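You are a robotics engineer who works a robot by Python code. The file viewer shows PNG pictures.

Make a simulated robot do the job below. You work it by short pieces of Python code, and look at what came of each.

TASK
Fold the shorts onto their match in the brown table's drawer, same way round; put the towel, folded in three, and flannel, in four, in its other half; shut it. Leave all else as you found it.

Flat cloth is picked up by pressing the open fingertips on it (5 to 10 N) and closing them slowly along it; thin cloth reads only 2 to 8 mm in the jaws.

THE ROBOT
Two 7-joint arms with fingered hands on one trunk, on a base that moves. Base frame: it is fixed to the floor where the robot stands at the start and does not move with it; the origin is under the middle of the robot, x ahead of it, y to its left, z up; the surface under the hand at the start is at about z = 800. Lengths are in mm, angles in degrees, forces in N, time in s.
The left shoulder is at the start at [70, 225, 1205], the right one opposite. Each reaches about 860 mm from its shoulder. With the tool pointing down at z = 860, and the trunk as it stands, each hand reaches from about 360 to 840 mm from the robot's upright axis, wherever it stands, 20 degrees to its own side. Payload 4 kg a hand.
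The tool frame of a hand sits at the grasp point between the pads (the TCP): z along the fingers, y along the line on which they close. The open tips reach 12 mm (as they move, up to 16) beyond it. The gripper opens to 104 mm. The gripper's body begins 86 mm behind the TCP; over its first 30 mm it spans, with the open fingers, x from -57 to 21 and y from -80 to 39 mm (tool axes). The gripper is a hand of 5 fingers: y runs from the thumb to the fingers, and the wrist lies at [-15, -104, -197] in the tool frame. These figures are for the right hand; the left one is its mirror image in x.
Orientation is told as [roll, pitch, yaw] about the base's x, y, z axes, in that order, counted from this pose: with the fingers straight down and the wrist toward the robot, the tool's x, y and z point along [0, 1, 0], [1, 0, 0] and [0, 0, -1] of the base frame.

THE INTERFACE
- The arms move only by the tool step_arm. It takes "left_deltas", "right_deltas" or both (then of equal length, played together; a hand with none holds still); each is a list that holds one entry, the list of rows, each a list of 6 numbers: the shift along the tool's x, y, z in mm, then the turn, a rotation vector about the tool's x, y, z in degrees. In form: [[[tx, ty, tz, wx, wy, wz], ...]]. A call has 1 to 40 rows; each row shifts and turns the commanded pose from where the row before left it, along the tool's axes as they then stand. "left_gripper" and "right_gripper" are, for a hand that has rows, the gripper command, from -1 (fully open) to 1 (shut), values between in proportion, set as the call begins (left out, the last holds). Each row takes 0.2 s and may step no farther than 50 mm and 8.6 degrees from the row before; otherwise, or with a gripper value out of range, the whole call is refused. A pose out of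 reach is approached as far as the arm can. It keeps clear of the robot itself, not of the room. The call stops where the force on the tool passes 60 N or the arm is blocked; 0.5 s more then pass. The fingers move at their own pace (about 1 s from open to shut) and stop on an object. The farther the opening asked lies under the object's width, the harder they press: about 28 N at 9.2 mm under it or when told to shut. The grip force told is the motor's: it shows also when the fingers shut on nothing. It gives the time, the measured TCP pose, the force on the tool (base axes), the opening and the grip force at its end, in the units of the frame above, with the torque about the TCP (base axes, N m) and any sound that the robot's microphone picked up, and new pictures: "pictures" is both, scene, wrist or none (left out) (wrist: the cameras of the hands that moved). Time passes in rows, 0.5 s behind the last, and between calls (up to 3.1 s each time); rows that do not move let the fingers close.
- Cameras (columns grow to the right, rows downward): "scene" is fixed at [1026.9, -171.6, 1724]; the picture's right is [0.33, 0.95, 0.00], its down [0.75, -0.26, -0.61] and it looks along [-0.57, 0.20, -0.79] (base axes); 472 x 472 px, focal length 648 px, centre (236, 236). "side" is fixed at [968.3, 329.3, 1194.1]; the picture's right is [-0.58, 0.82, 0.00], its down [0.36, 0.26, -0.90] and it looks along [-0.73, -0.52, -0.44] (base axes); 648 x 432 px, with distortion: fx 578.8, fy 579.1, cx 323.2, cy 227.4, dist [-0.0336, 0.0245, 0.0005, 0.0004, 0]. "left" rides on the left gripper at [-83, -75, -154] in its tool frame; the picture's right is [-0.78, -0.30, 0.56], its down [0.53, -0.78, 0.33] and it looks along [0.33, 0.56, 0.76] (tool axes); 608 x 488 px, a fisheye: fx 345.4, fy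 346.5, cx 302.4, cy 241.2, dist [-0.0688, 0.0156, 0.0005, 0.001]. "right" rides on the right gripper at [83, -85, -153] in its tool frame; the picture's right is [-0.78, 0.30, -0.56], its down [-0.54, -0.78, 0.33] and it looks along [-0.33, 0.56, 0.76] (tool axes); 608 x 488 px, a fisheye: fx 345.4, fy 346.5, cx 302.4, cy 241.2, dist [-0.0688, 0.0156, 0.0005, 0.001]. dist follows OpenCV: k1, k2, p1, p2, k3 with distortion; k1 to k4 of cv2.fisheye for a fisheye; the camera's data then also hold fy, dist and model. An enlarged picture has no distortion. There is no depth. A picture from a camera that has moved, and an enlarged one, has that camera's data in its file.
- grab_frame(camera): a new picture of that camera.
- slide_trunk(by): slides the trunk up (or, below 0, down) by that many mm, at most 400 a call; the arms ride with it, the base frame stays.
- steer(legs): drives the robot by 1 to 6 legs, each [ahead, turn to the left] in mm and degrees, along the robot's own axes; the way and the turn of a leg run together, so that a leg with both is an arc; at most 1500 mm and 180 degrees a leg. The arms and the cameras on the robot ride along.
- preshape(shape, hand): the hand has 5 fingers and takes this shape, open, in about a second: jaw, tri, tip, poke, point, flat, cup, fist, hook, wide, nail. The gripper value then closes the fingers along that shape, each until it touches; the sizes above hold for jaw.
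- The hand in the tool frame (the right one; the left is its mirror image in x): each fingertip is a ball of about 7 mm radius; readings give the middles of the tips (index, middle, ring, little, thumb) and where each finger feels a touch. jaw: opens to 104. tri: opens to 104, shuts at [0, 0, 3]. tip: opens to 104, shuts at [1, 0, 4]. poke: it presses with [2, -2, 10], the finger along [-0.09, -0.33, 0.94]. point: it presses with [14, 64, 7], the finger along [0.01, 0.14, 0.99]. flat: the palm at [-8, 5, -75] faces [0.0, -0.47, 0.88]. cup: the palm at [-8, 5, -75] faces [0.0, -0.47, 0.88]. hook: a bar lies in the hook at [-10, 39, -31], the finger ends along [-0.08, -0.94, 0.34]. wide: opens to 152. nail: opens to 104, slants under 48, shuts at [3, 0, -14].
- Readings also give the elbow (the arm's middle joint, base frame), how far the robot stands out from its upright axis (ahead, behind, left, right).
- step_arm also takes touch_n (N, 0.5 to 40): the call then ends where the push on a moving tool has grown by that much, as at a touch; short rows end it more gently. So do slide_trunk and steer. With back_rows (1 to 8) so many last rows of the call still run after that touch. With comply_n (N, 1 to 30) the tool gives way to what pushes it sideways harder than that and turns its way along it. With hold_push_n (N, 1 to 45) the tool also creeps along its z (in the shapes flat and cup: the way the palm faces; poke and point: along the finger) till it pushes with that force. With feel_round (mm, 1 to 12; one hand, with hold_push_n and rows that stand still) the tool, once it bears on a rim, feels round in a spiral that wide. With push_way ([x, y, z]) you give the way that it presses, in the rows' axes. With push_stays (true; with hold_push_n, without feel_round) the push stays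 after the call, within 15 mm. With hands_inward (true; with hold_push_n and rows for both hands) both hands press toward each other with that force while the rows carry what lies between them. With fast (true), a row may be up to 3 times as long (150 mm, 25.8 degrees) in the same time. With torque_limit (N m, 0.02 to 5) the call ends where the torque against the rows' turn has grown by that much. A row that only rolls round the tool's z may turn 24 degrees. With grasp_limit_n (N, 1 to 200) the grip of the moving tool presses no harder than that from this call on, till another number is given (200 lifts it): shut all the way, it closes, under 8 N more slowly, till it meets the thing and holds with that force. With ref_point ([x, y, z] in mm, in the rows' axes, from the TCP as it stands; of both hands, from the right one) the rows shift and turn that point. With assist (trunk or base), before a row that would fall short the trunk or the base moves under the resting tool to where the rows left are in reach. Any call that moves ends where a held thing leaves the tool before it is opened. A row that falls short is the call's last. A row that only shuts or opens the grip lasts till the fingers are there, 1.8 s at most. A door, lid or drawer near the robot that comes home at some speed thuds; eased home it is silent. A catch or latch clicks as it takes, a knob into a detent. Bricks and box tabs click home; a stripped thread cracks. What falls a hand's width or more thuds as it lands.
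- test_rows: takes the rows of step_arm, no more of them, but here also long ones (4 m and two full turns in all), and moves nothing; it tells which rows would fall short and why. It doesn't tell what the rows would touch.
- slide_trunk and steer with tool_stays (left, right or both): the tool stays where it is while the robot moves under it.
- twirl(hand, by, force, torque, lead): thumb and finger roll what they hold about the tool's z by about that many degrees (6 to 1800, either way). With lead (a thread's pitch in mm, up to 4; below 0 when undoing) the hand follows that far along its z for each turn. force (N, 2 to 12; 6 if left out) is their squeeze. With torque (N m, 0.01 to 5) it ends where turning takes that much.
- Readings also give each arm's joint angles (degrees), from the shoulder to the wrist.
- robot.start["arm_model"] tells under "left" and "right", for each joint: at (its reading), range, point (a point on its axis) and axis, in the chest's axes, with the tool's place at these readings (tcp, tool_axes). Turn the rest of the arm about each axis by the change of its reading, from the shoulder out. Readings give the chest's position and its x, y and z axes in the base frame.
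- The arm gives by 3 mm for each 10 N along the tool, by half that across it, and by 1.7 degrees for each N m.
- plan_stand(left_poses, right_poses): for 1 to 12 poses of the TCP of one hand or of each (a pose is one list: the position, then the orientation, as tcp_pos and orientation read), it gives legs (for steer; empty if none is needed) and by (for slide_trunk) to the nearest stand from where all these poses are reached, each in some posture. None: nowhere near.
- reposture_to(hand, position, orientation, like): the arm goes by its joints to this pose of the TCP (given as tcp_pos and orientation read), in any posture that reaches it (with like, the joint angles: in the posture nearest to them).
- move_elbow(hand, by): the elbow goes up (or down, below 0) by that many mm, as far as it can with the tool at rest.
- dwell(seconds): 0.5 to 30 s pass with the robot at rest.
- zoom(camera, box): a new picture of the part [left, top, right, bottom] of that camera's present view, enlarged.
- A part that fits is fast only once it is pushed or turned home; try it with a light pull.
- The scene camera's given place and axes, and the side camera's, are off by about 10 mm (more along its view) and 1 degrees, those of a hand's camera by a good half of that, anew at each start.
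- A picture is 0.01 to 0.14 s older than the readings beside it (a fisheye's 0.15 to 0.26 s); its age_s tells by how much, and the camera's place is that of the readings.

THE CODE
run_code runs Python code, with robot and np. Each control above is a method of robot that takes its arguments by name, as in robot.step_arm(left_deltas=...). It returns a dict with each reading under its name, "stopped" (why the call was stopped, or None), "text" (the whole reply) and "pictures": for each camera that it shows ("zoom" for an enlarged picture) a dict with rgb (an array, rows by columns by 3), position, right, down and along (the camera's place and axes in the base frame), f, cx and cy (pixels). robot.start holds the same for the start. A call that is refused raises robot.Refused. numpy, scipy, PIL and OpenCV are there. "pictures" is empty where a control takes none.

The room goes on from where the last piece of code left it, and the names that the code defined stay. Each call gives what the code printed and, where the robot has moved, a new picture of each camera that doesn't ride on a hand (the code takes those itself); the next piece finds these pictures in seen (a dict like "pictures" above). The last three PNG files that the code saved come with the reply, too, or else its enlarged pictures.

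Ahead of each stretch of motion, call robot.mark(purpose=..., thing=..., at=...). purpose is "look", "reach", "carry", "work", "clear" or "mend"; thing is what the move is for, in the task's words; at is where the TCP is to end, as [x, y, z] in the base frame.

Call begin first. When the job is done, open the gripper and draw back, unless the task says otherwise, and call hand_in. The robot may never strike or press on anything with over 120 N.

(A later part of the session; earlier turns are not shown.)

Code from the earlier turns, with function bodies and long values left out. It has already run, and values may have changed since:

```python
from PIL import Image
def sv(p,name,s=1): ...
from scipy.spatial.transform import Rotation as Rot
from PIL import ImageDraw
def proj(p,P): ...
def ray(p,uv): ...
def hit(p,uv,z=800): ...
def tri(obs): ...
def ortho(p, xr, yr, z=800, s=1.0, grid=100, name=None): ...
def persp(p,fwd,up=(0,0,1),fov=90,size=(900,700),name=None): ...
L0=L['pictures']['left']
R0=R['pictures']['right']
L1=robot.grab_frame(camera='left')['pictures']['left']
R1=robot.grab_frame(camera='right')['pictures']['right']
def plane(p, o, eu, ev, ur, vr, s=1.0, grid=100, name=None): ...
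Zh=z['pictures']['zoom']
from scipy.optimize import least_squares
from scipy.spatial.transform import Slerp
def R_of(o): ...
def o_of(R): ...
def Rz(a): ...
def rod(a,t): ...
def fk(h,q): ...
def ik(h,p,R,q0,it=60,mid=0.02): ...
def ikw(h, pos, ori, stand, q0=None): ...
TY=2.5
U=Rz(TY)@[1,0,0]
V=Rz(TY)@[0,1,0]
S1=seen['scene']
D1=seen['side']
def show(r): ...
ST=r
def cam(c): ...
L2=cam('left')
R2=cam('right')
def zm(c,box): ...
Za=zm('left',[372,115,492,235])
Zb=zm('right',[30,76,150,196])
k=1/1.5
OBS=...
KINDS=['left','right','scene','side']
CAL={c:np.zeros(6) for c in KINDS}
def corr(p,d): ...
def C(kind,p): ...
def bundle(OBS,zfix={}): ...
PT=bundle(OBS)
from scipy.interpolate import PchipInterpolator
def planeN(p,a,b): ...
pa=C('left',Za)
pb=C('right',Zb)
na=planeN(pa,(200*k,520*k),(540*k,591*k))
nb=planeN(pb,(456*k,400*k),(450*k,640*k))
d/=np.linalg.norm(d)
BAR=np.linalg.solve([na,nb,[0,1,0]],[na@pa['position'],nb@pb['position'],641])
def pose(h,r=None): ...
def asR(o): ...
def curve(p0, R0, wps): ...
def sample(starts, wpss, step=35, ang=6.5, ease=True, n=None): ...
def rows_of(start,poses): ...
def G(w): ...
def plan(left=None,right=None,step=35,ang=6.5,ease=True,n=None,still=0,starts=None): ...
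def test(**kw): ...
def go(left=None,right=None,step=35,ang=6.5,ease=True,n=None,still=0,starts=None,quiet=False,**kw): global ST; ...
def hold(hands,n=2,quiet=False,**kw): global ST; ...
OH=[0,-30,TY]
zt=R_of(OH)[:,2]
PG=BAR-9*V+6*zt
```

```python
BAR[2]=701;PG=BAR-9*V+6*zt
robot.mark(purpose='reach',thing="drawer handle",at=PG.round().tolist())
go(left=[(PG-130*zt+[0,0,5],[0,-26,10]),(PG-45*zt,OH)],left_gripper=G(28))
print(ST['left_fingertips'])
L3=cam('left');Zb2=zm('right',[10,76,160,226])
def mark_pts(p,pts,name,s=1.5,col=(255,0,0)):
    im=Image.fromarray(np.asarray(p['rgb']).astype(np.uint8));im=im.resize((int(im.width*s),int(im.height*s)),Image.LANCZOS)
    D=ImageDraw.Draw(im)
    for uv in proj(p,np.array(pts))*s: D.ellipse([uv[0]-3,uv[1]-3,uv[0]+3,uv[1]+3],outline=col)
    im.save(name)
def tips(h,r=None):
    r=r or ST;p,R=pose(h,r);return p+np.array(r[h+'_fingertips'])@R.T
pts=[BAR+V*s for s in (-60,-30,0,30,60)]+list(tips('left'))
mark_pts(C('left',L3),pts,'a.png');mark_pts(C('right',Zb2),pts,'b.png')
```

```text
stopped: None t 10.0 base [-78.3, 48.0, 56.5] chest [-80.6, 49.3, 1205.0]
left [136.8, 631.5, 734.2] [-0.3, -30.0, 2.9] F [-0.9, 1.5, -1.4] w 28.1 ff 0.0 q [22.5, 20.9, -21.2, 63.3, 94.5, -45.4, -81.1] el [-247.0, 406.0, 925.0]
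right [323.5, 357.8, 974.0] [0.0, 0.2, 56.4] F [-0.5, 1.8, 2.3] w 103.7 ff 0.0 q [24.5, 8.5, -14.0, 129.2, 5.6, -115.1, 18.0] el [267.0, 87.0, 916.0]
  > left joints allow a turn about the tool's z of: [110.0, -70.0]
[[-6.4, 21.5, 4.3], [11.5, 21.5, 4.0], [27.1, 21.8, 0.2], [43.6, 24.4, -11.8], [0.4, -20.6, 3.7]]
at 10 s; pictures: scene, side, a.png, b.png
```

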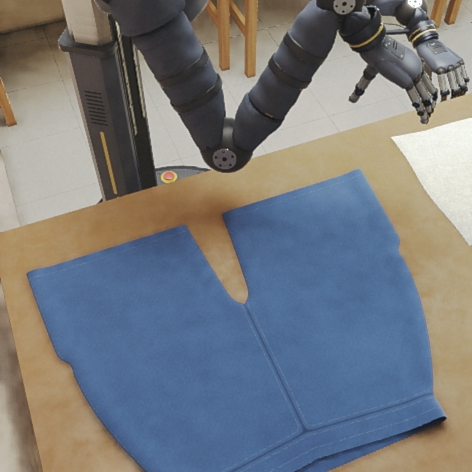

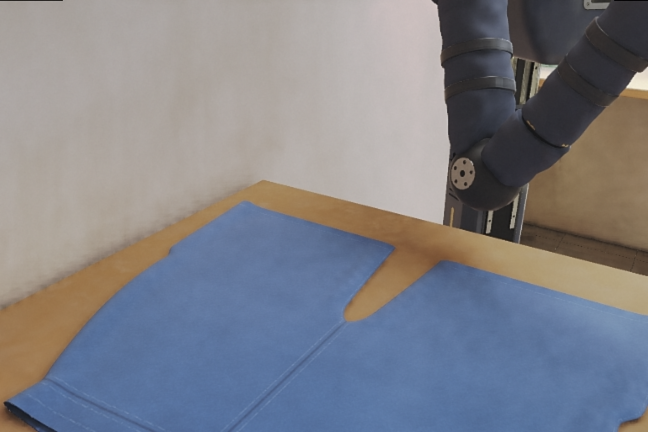

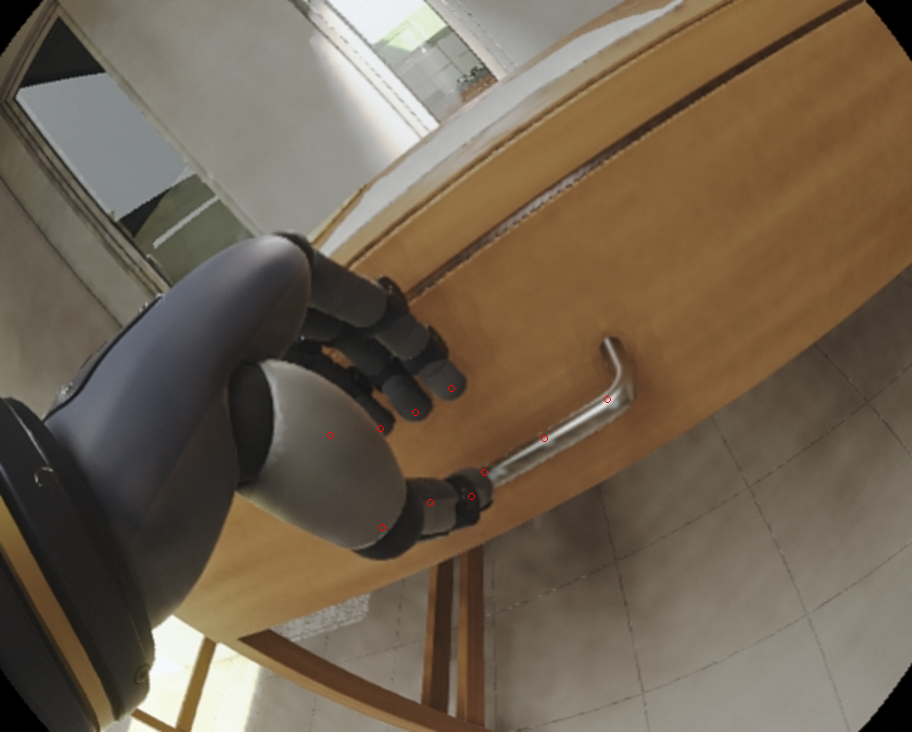

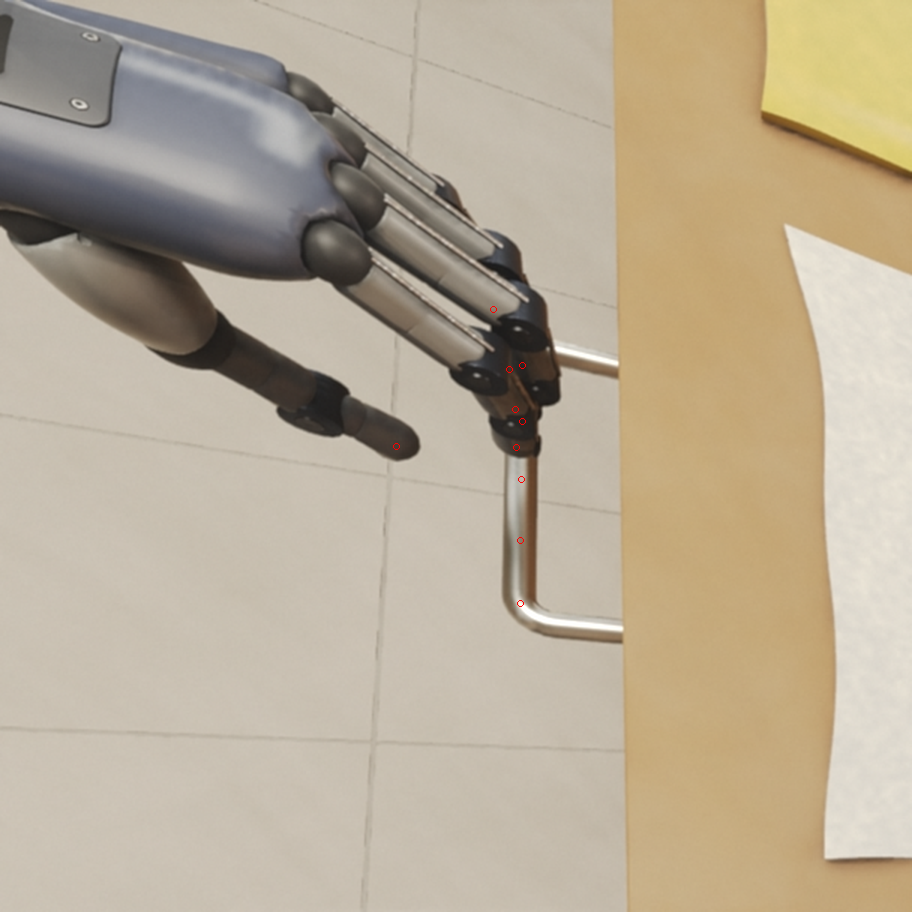

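```python
BAR[2]=699;PG=BAR-9*V+6*zt
go(left=[(PG,OH)],step=15,touch_n=12)
if not ST['stopped']:
    hold(['left'],2,left_gripper=1)
    print(ST['left_fingertips'])
sv(cam('left'),'a.png',1.5);sv(zm('right',[10,76,160,226]),'b.png',1.2)
```

```text
stopped: None t 12.4 base [-78.3, 48.0, 56.6] chest [-81.0, 49.2, 1205.0]
left [155.8, 632.6, 694.1] [0.1, -30.2, 2.5] F [-2.4, -0.2, 2.0] w 27.7 ff 0.1 q [26.3, 14.5, -19.2, 49.0, 97.4, -46.4, -93.7] el [-206.0, 407.0, 926.0]
right [323.0, 357.8, 974.1] [0.0, 0.2, 56.4] F [-0.3, 1.6, 2.3] w 103.7 ff 0.1 q [24.5, 8.5, -14.0, 129.2, 5.6, -115.1, 18.0] el [267.0, 87.0, 916.0]
  > left_touch: [-, [11.7, 40.6, -2.6], -, -, -]
  > left joints allow a turn about the tool's z of: [30.0, -30.0]
stopped: None t 14.1 base [-78.3, 48.0, 56.5] chest [-80.3, 49.6, 1204.9]
left [158.4, 632.1, 692.4] [0.9, -29.9, 1.7] F [2.3, 0.9, -0.3] w 1.2 ff 27.7 q [26.5, 14.3, -19.4, 48.7, 97.1, -46.2, -94.3] el [-204.0, 407.0, 926.0]
right [323.7, 357.9, 973.8] [0.1, 0.2, 56.4] F [0.6, 1.9, 0.2] w 103.7 ff 0.0 q [24.6, 8.5, -14.0, 129.2, 5.6, -115.1, 18.0] el [267.0, 87.0, 916.0]
  > left_mean force: [0.81, -0.46, 0.41]
  > left_touch: [[-6.1, 2.7, -3.2], [11.1, 1.7, -1.2], [28.8, 3.4, -1.7], [42.9, 2.2, -8.8], [-0.5, -6.0, -4.5]]
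  > right_mean force: [-0.42, 1.73, 1.23]
  > left joints allow a turn about the tool's z of: [30.0, -30.0]
[[-6.4, 5.6, 2.9], [11.2, 3.5, 3.2], [27.9, 7.4, -0.3], [43.0, 5.4, -12.3], [-0.6, -8.4, 2.5]]
at 14 s; pictures: scene, side, a.png, b.png
```

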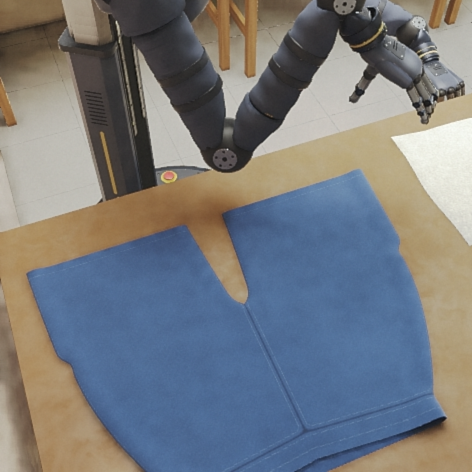

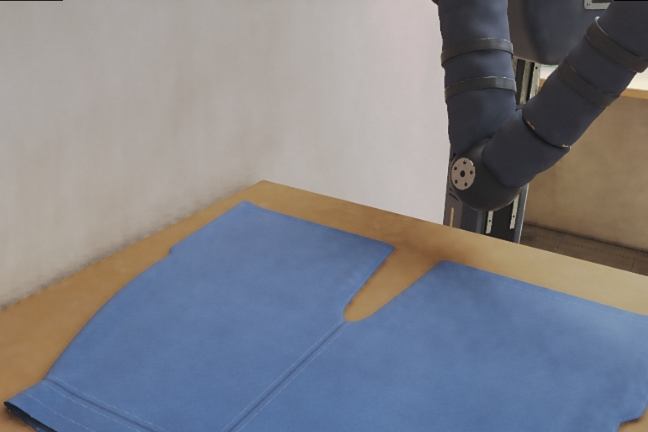

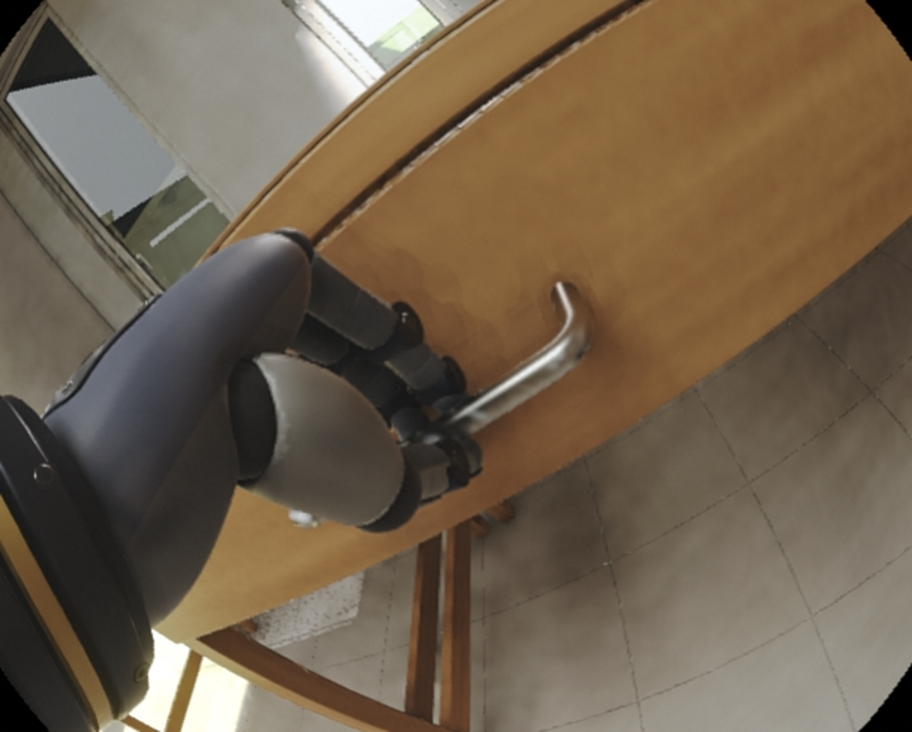

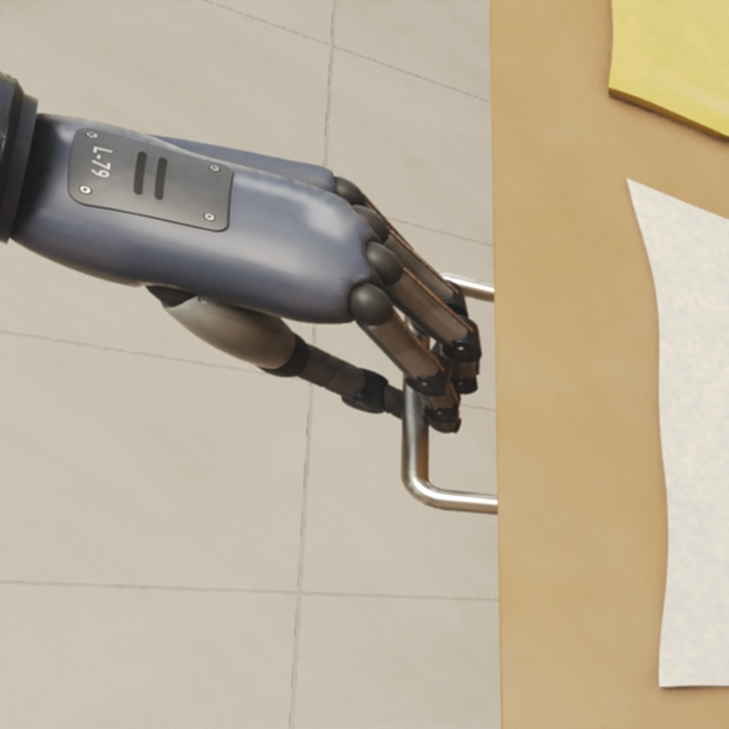

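```python
p,R_=pose('left')
robot.mark(purpose='work',thing="brown table's drawer",at=(p-270*U).round().tolist())
go(left=[(p-270*U,R_)],step=22,comply_n=10)
R4=cam('right');sv(R4,'a.png',1.5);sv(cam('left'),'b.png',1.2)
ortho(C('right',R4),(-300,400),(150,1150),z=670,s=1,name='c.png')
```

```text
stopped: None t 17.3 base [-78.3, 48.0, 56.5] chest [-80.5, 50.2, 1205.0]
left [-110.6, 621.4, 691.9] [1.1, -30.1, 1.6] F [5.4, 3.3, -0.4] w 0.8 ff 28.0 q [-0.1, 34.9, 0.3, 64.6, 111.4, -64.0, -103.6] el [-377.0, 352.0, 934.0]
right [323.5, 358.5, 973.7] [0.0, 0.2, 56.4] F [-0.3, 2.8, 0.5] w 103.7 ff 0.1 q [24.5, 8.5, -14.0, 129.2, 5.6, -115.1, 18.0] el [267.0, 87.0, 916.0]
  > left_touch: [[-5.4, 4.4, -2.6], [10.8, 2.0, -0.8], [26.7, 3.3, -3.1], [42.4, 2.6, -8.1], [-0.5, -5.9, -3.0]]
  > left joints allow a turn about the tool's z of: [100.0, -50.0]
at 17 s; pictures: scene, side, a.png, b.png, c.png
```

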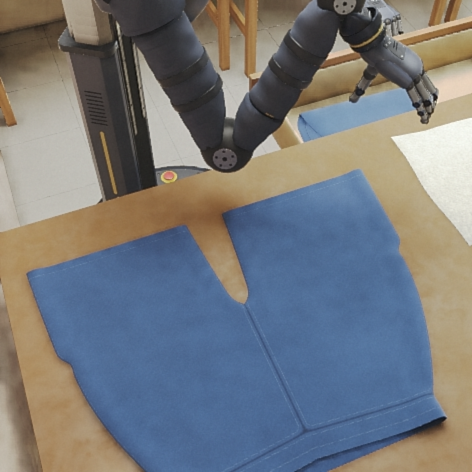

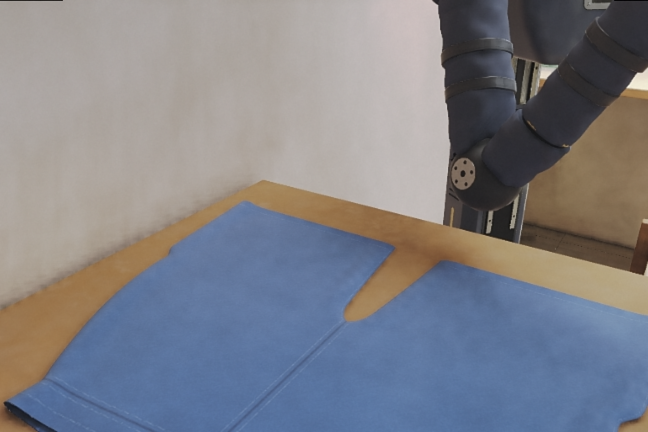

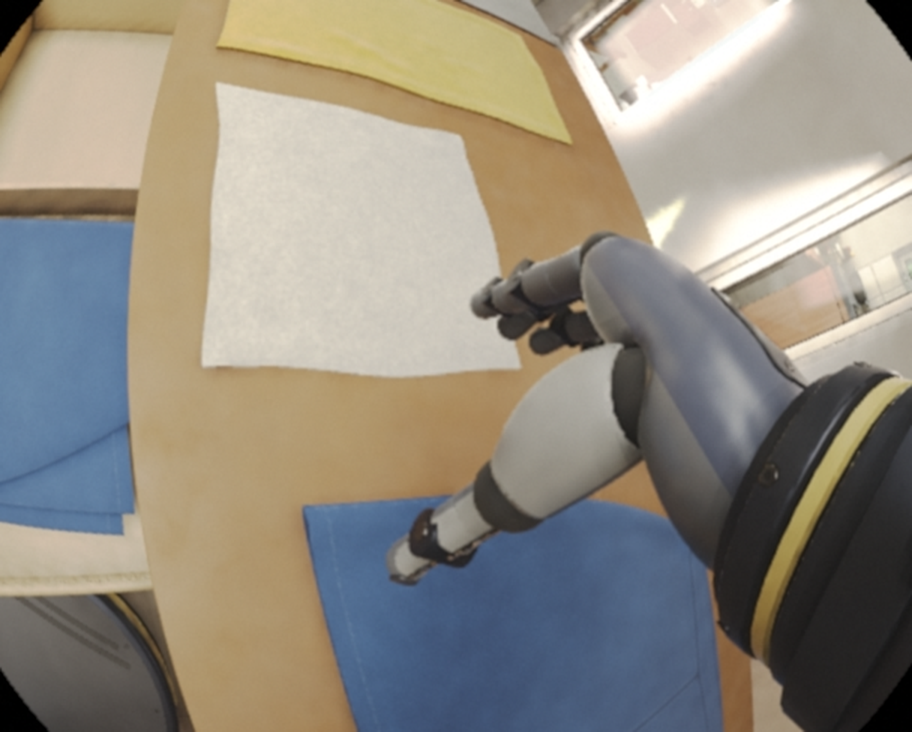

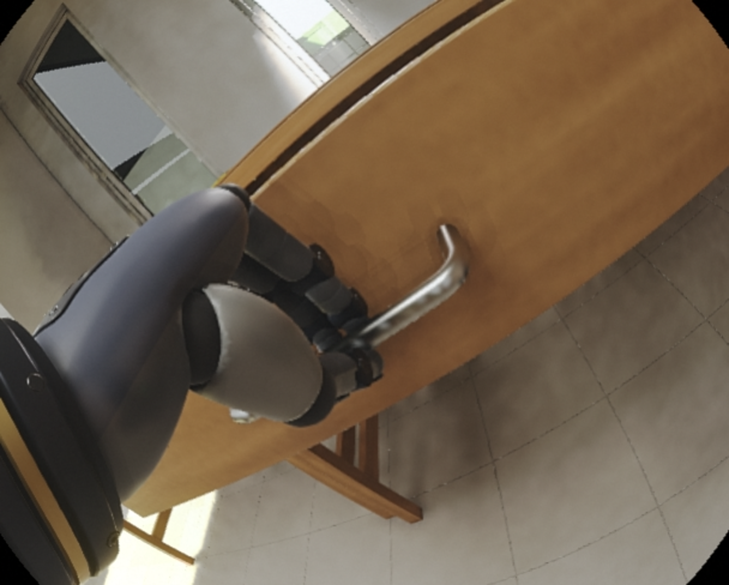

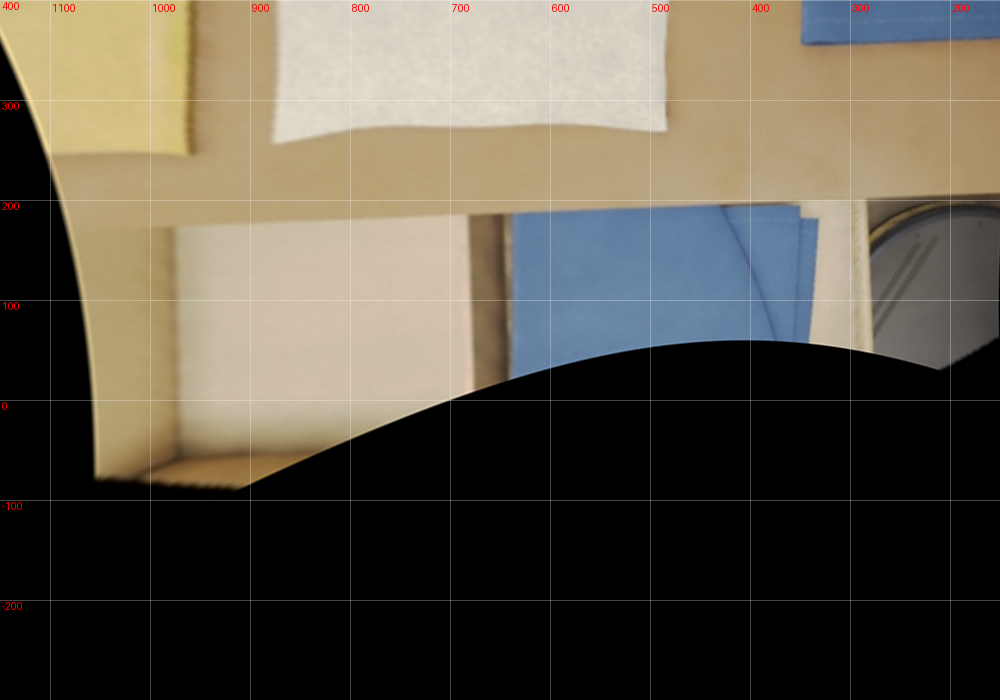

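```python
p,R_=pose('left')
robot.mark(purpose='work',thing="brown table's drawer",at=(p-100*U).round().tolist())
go(left=[(p-100*U,R_)],step=15,touch_n=14)
R5=cam('right');sv(R5,'a.png',1.5)
sv(zm('scene',[240,0,440,200]),'b.png',2)
ortho(C('right',R5),(-300,400),(150,1150),z=670,s=1,name='c.png')
```

```text
stopped: None t 21.7 base [-78.3, 48.0, 56.5] chest [-80.7, 50.6, 1205.0]
left [-210.7, 617.4, 691.9] [1.0, -30.0, 1.6] F [0.5, 4.3, 0.3] w 0.8 ff 28.0 q [-5.4, 39.8, 8.1, 57.5, 116.5, -74.3, -111.4] el [-410.0, 346.0, 953.0]
right [323.4, 358.8, 973.6] [0.0, 0.2, 56.4] F [1.9, -0.6, 0.9] w 103.7 ff 0.0 q [24.5, 8.5, -14.0, 129.2, 5.6, -115.1, 18.0] el [267.0, 87.0, 916.0]
  > left_touch: [[-6.3, 4.0, -3.3], [11.3, 2.3, -0.8], [26.6, 3.0, -2.5], [43.7, 2.8, -9.3], [-0.3, -5.8, -2.9]]
  > left joints allow a turn about the tool's z of: [80.0, -70.0]
at 22 s; pictures: scene, side, a.png, b.png, c.png
```

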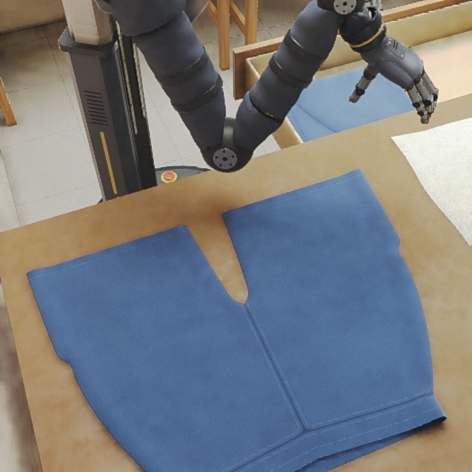

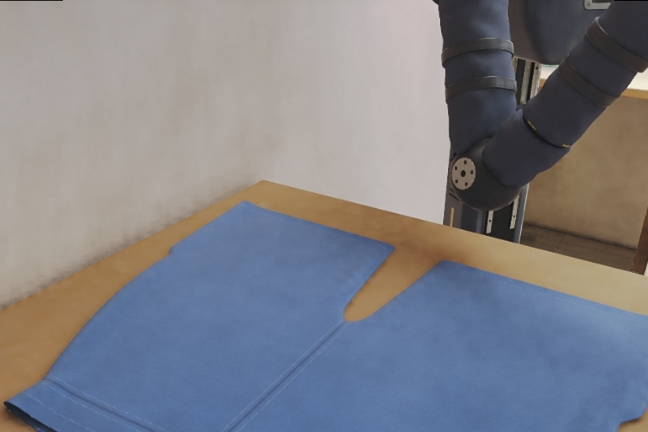

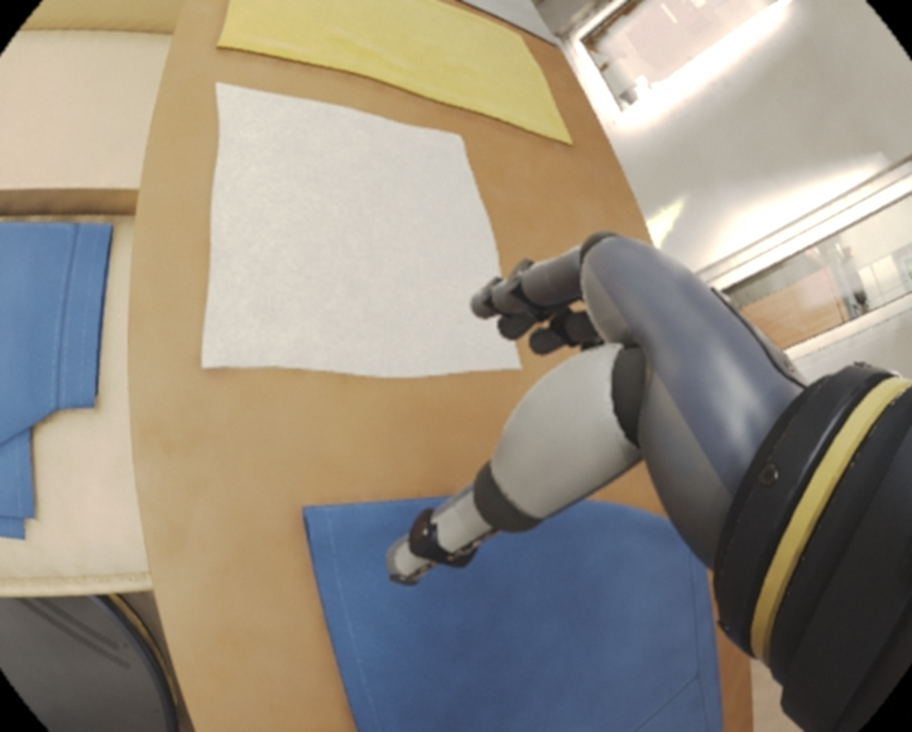

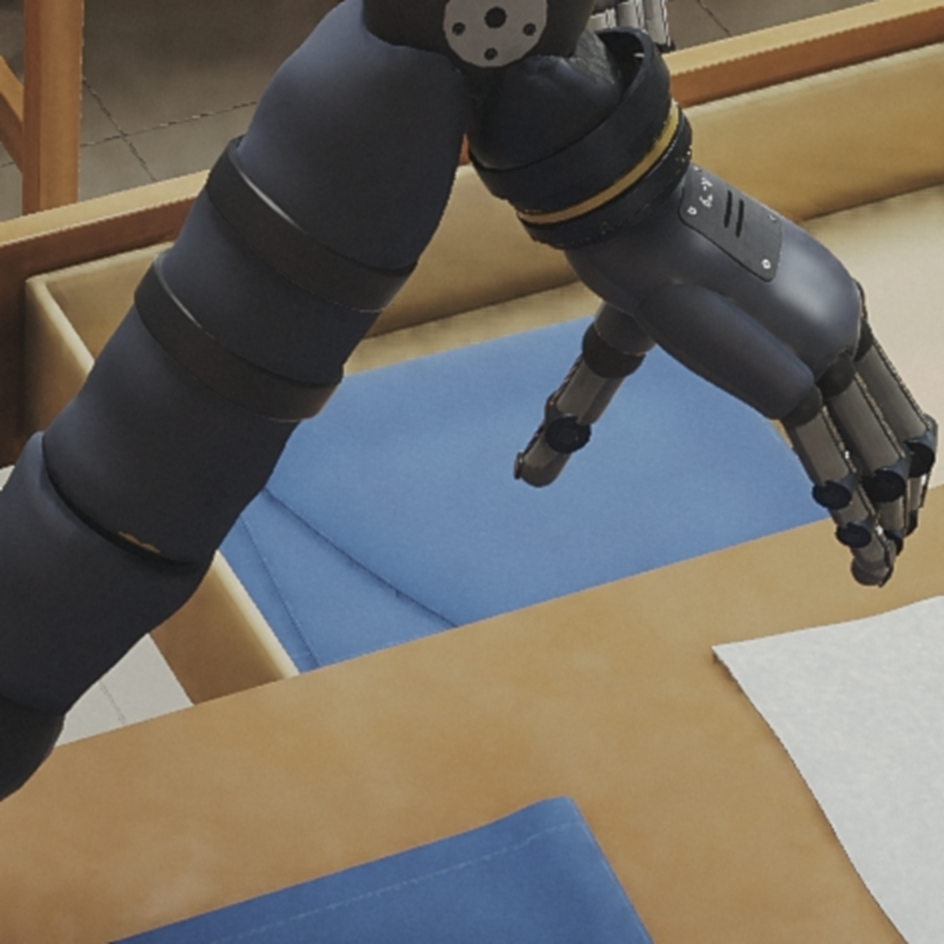

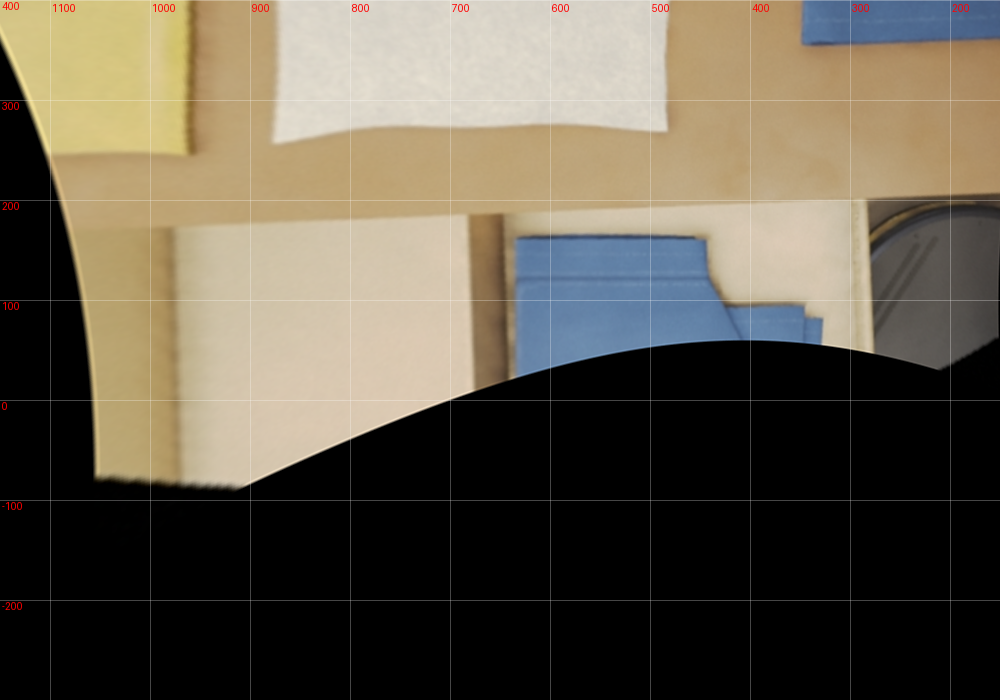

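```python
p,R_=pose('left')
robot.mark(purpose='work',thing="brown table's drawer",at=(p-35*U).round().tolist())
go(left=[(p-35*U,R_)],step=12,touch_n=12)
R6=cam('right');sv(R6,'a.png',1.2)
sv(zm('right',[0,140,220,360]),'b.png',1.5)
```

```text
stopped: None t 23.5 base [-78.3, 48.0, 56.5] chest [-79.4, 50.9, 1205.0]
left [-241.8, 616.2, 691.9] [1.0, -30.1, 1.5] F [10.2, 5.5, -1.8] w 0.4 ff 28.2 q [-5.9, 41.3, 10.0, 53.2, 117.7, -78.4, -114.5] el [-416.0, 349.0, 959.0]
right [324.6, 358.7, 973.1] [0.1, 0.3, 56.4] F [0.9, 0.4, 0.6] w 103.7 ff 0.1 q [24.5, 8.5, -14.0, 129.2, 5.6, -115.1, 18.0] el [267.0, 87.0, 916.0]
  > left_touch: [[-6.0, 3.8, -3.6], [11.5, 1.8, -1.2], [27.4, 3.2, -2.4], [42.7, 2.9, -9.5], [0.0, -4.1, -3.4]]
  > left joints allow a turn about the tool's z of: [80.0, -100.0]
at 23 s; pictures: scene, side, a.png, b.png
```

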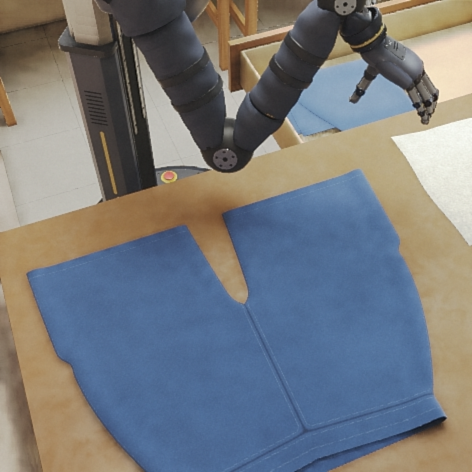

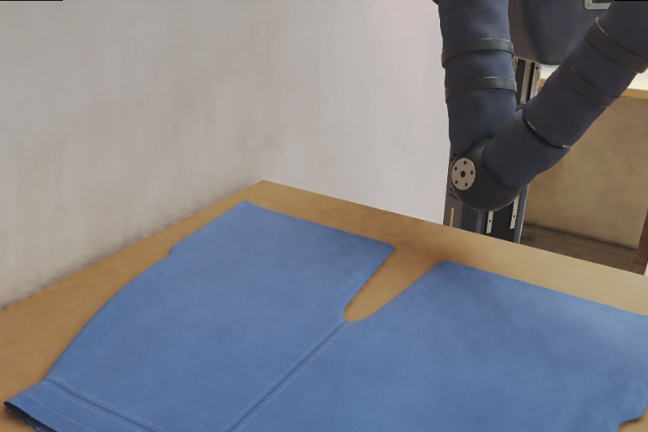

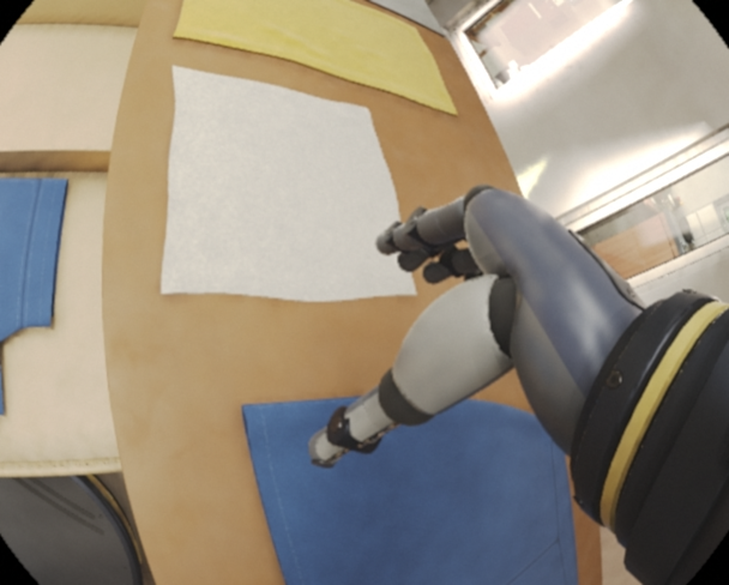

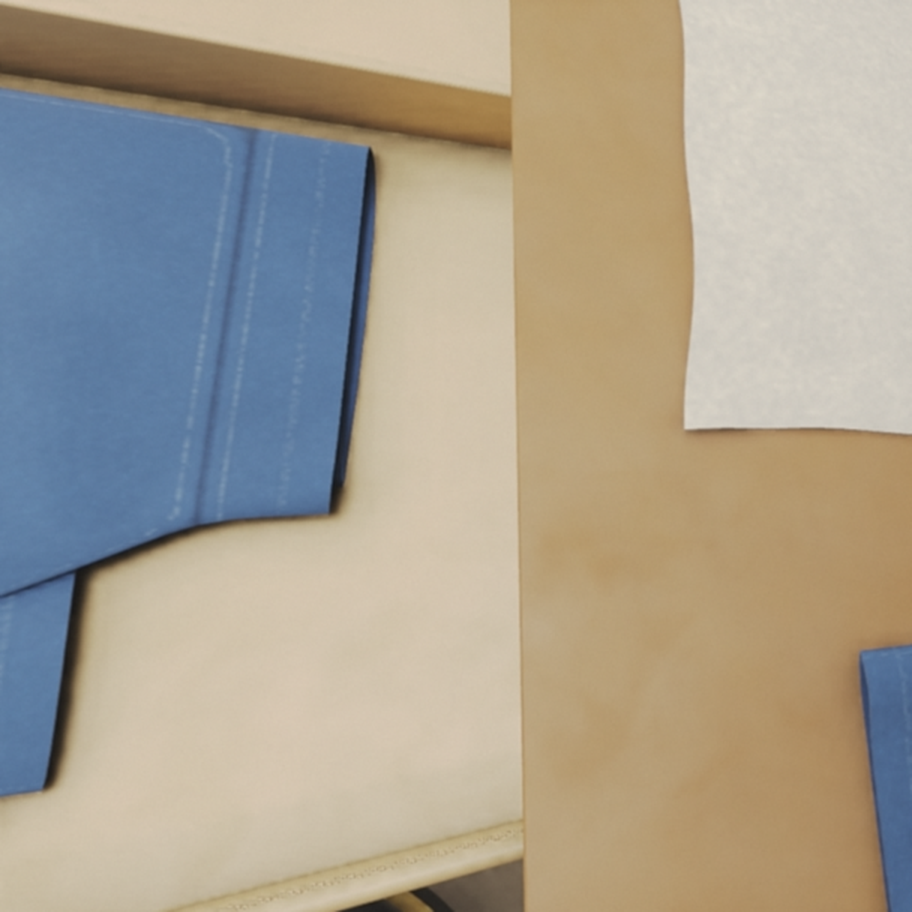

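```python
p,R_=pose('left');PH_OPEN=p.copy()
robot.mark(purpose='clear',thing="drawer handle",at=[-70,520,1010])
hold(['left'],1,left_gripper=G(26),quiet=True)
p,R_=pose('left')
go(left=[(p-45*zt+[-2,0,0],OH),([-275,600,860],[0,-25,3]),([-70,520,1010],[0,-10,5])])
L7=cam('left');sv(L7,'a.png',1.5)
ortho(C('left',L7),(-300,300),(200,1050),z=675,s=1.4,name='c.png')
```

```text
stopped: None t 29.9 base [-78.3, 48.0, 56.5] chest [-81.1, 49.4, 1204.9]
left [-74.3, 527.5, 1015.8] [-1.7, -9.8, 5.8] F [-1.6, 0.3, -0.3] w 26.5 ff 0.1 q [-42.6, 87.0, 41.0, 130.8, 101.5, -45.2, -17.4] el [-501.0, 421.0, 1192.0]
right [323.1, 357.8, 974.1] [0.0, 0.2, 56.4] F [0.8, 1.0, 1.1] w 103.7 ff 0.2 q [24.6, 8.5, -14.0, 129.2, 5.6, -115.1, 18.0] el [267.0, 87.0, 916.0]
  > left joints allow a turn about the tool's z of: [180.0, -40.0]
at 30 s; pictures: scene, side, a.png, c.png
```

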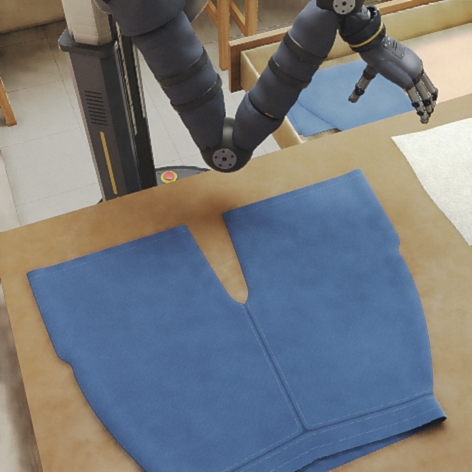

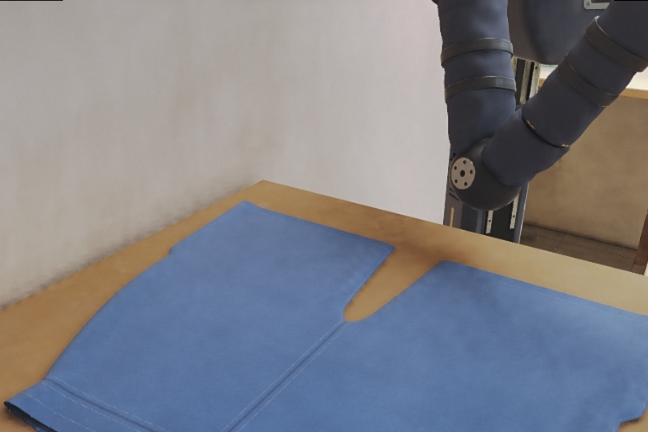

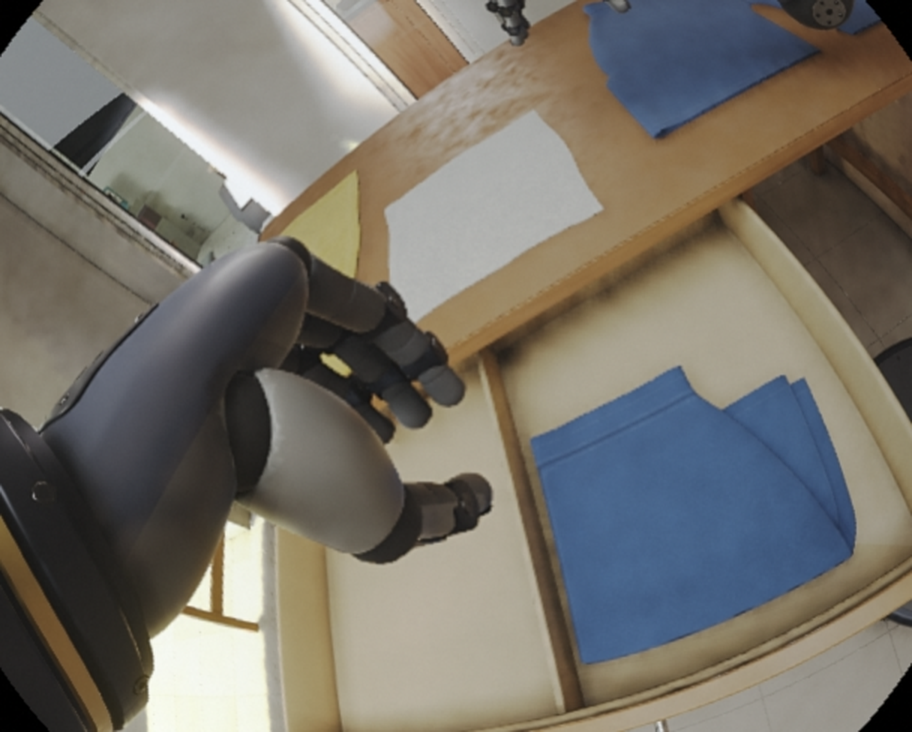

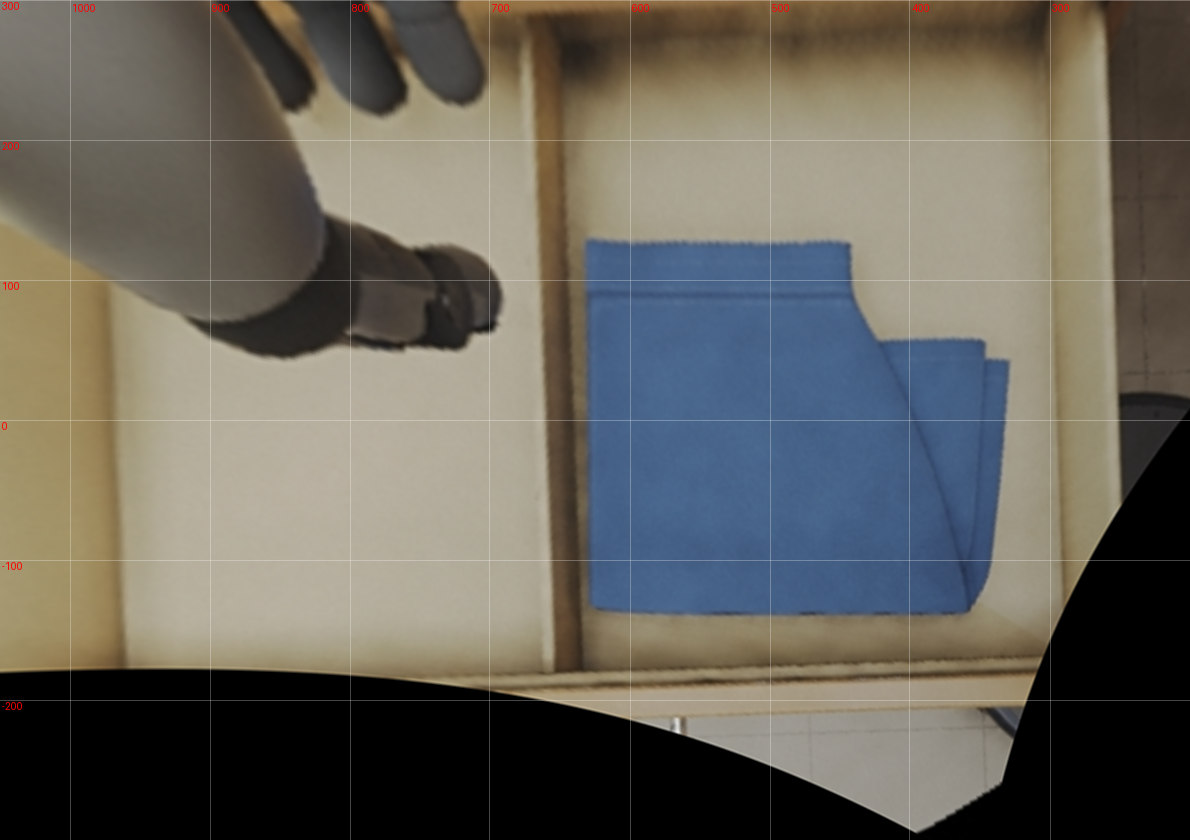

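```python
cl=C('left',L7);cr=C('right',R6)
Zm=zm('left',[340,220,600,480]);sv(Zm,'a.png',1.6)
print('waist centre',tri([(cl,(530*k,438*k)),(cr,(67/1.2,179/1.2))]))
print('waist side',tri([(cl,(680*k,366*k)),(cr,(52/1.2,326/1.2))]))
# divider: top edge planes
n1=planeN(cl,(487*k,365*k),(566*k,708*k));n2=planeN(cr,(5/1.2,151/1.2),(105/1.2,151/1.2))
print('divider top',np.linalg.solve([n1,n2,[1,0,0]],[n1@cl['position'],n2@cr['position'],50]))
n1=planeN(cl,(503*k,385*k),(583*k,706*k));n2=planeN(cr,(5/1.2,172/1.2),(105/1.2,171/1.2))
print('divider foot',np.linalg.solve([n1,n2,[1,0,0]],[n1@cl['position'],n2@cr['position'],50]))
n1=planeN(cl,(745*k,205*k),(880*k,378*k));n2=planeN(cr,(5/1.2,476/1.2),(118/1.2,472/1.2))
print('right wall top outer',np.linalg.solve([n1,n2,[1,0,0]],[n1@cl['position'],n2@cr['position'],100]))
ortho(C('scene',seen['scene']),(180,860),(-400,460),z=804,s=1.3,grid=50,name='b.png')
ortho(C('left',L0),(180,860),(-400,460),z=804,s=1.3,grid=50,name='c.png')
```

```text
waist centre (array([130.9, 631.8, 672.2]), [0.19851958272442577, 0.20773525113033756])
waist side (array([131.1, 443.7, 665. ]), [0.6142221212277736, 0.6174356269776446])
divider top [ 50.  639.2 719.8]
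divider foot [ 50.  648.4 662.2]
right wall top outer [100.  286.1 743.3]
at 30 s; pictures: a.png, b.png, c.png
```

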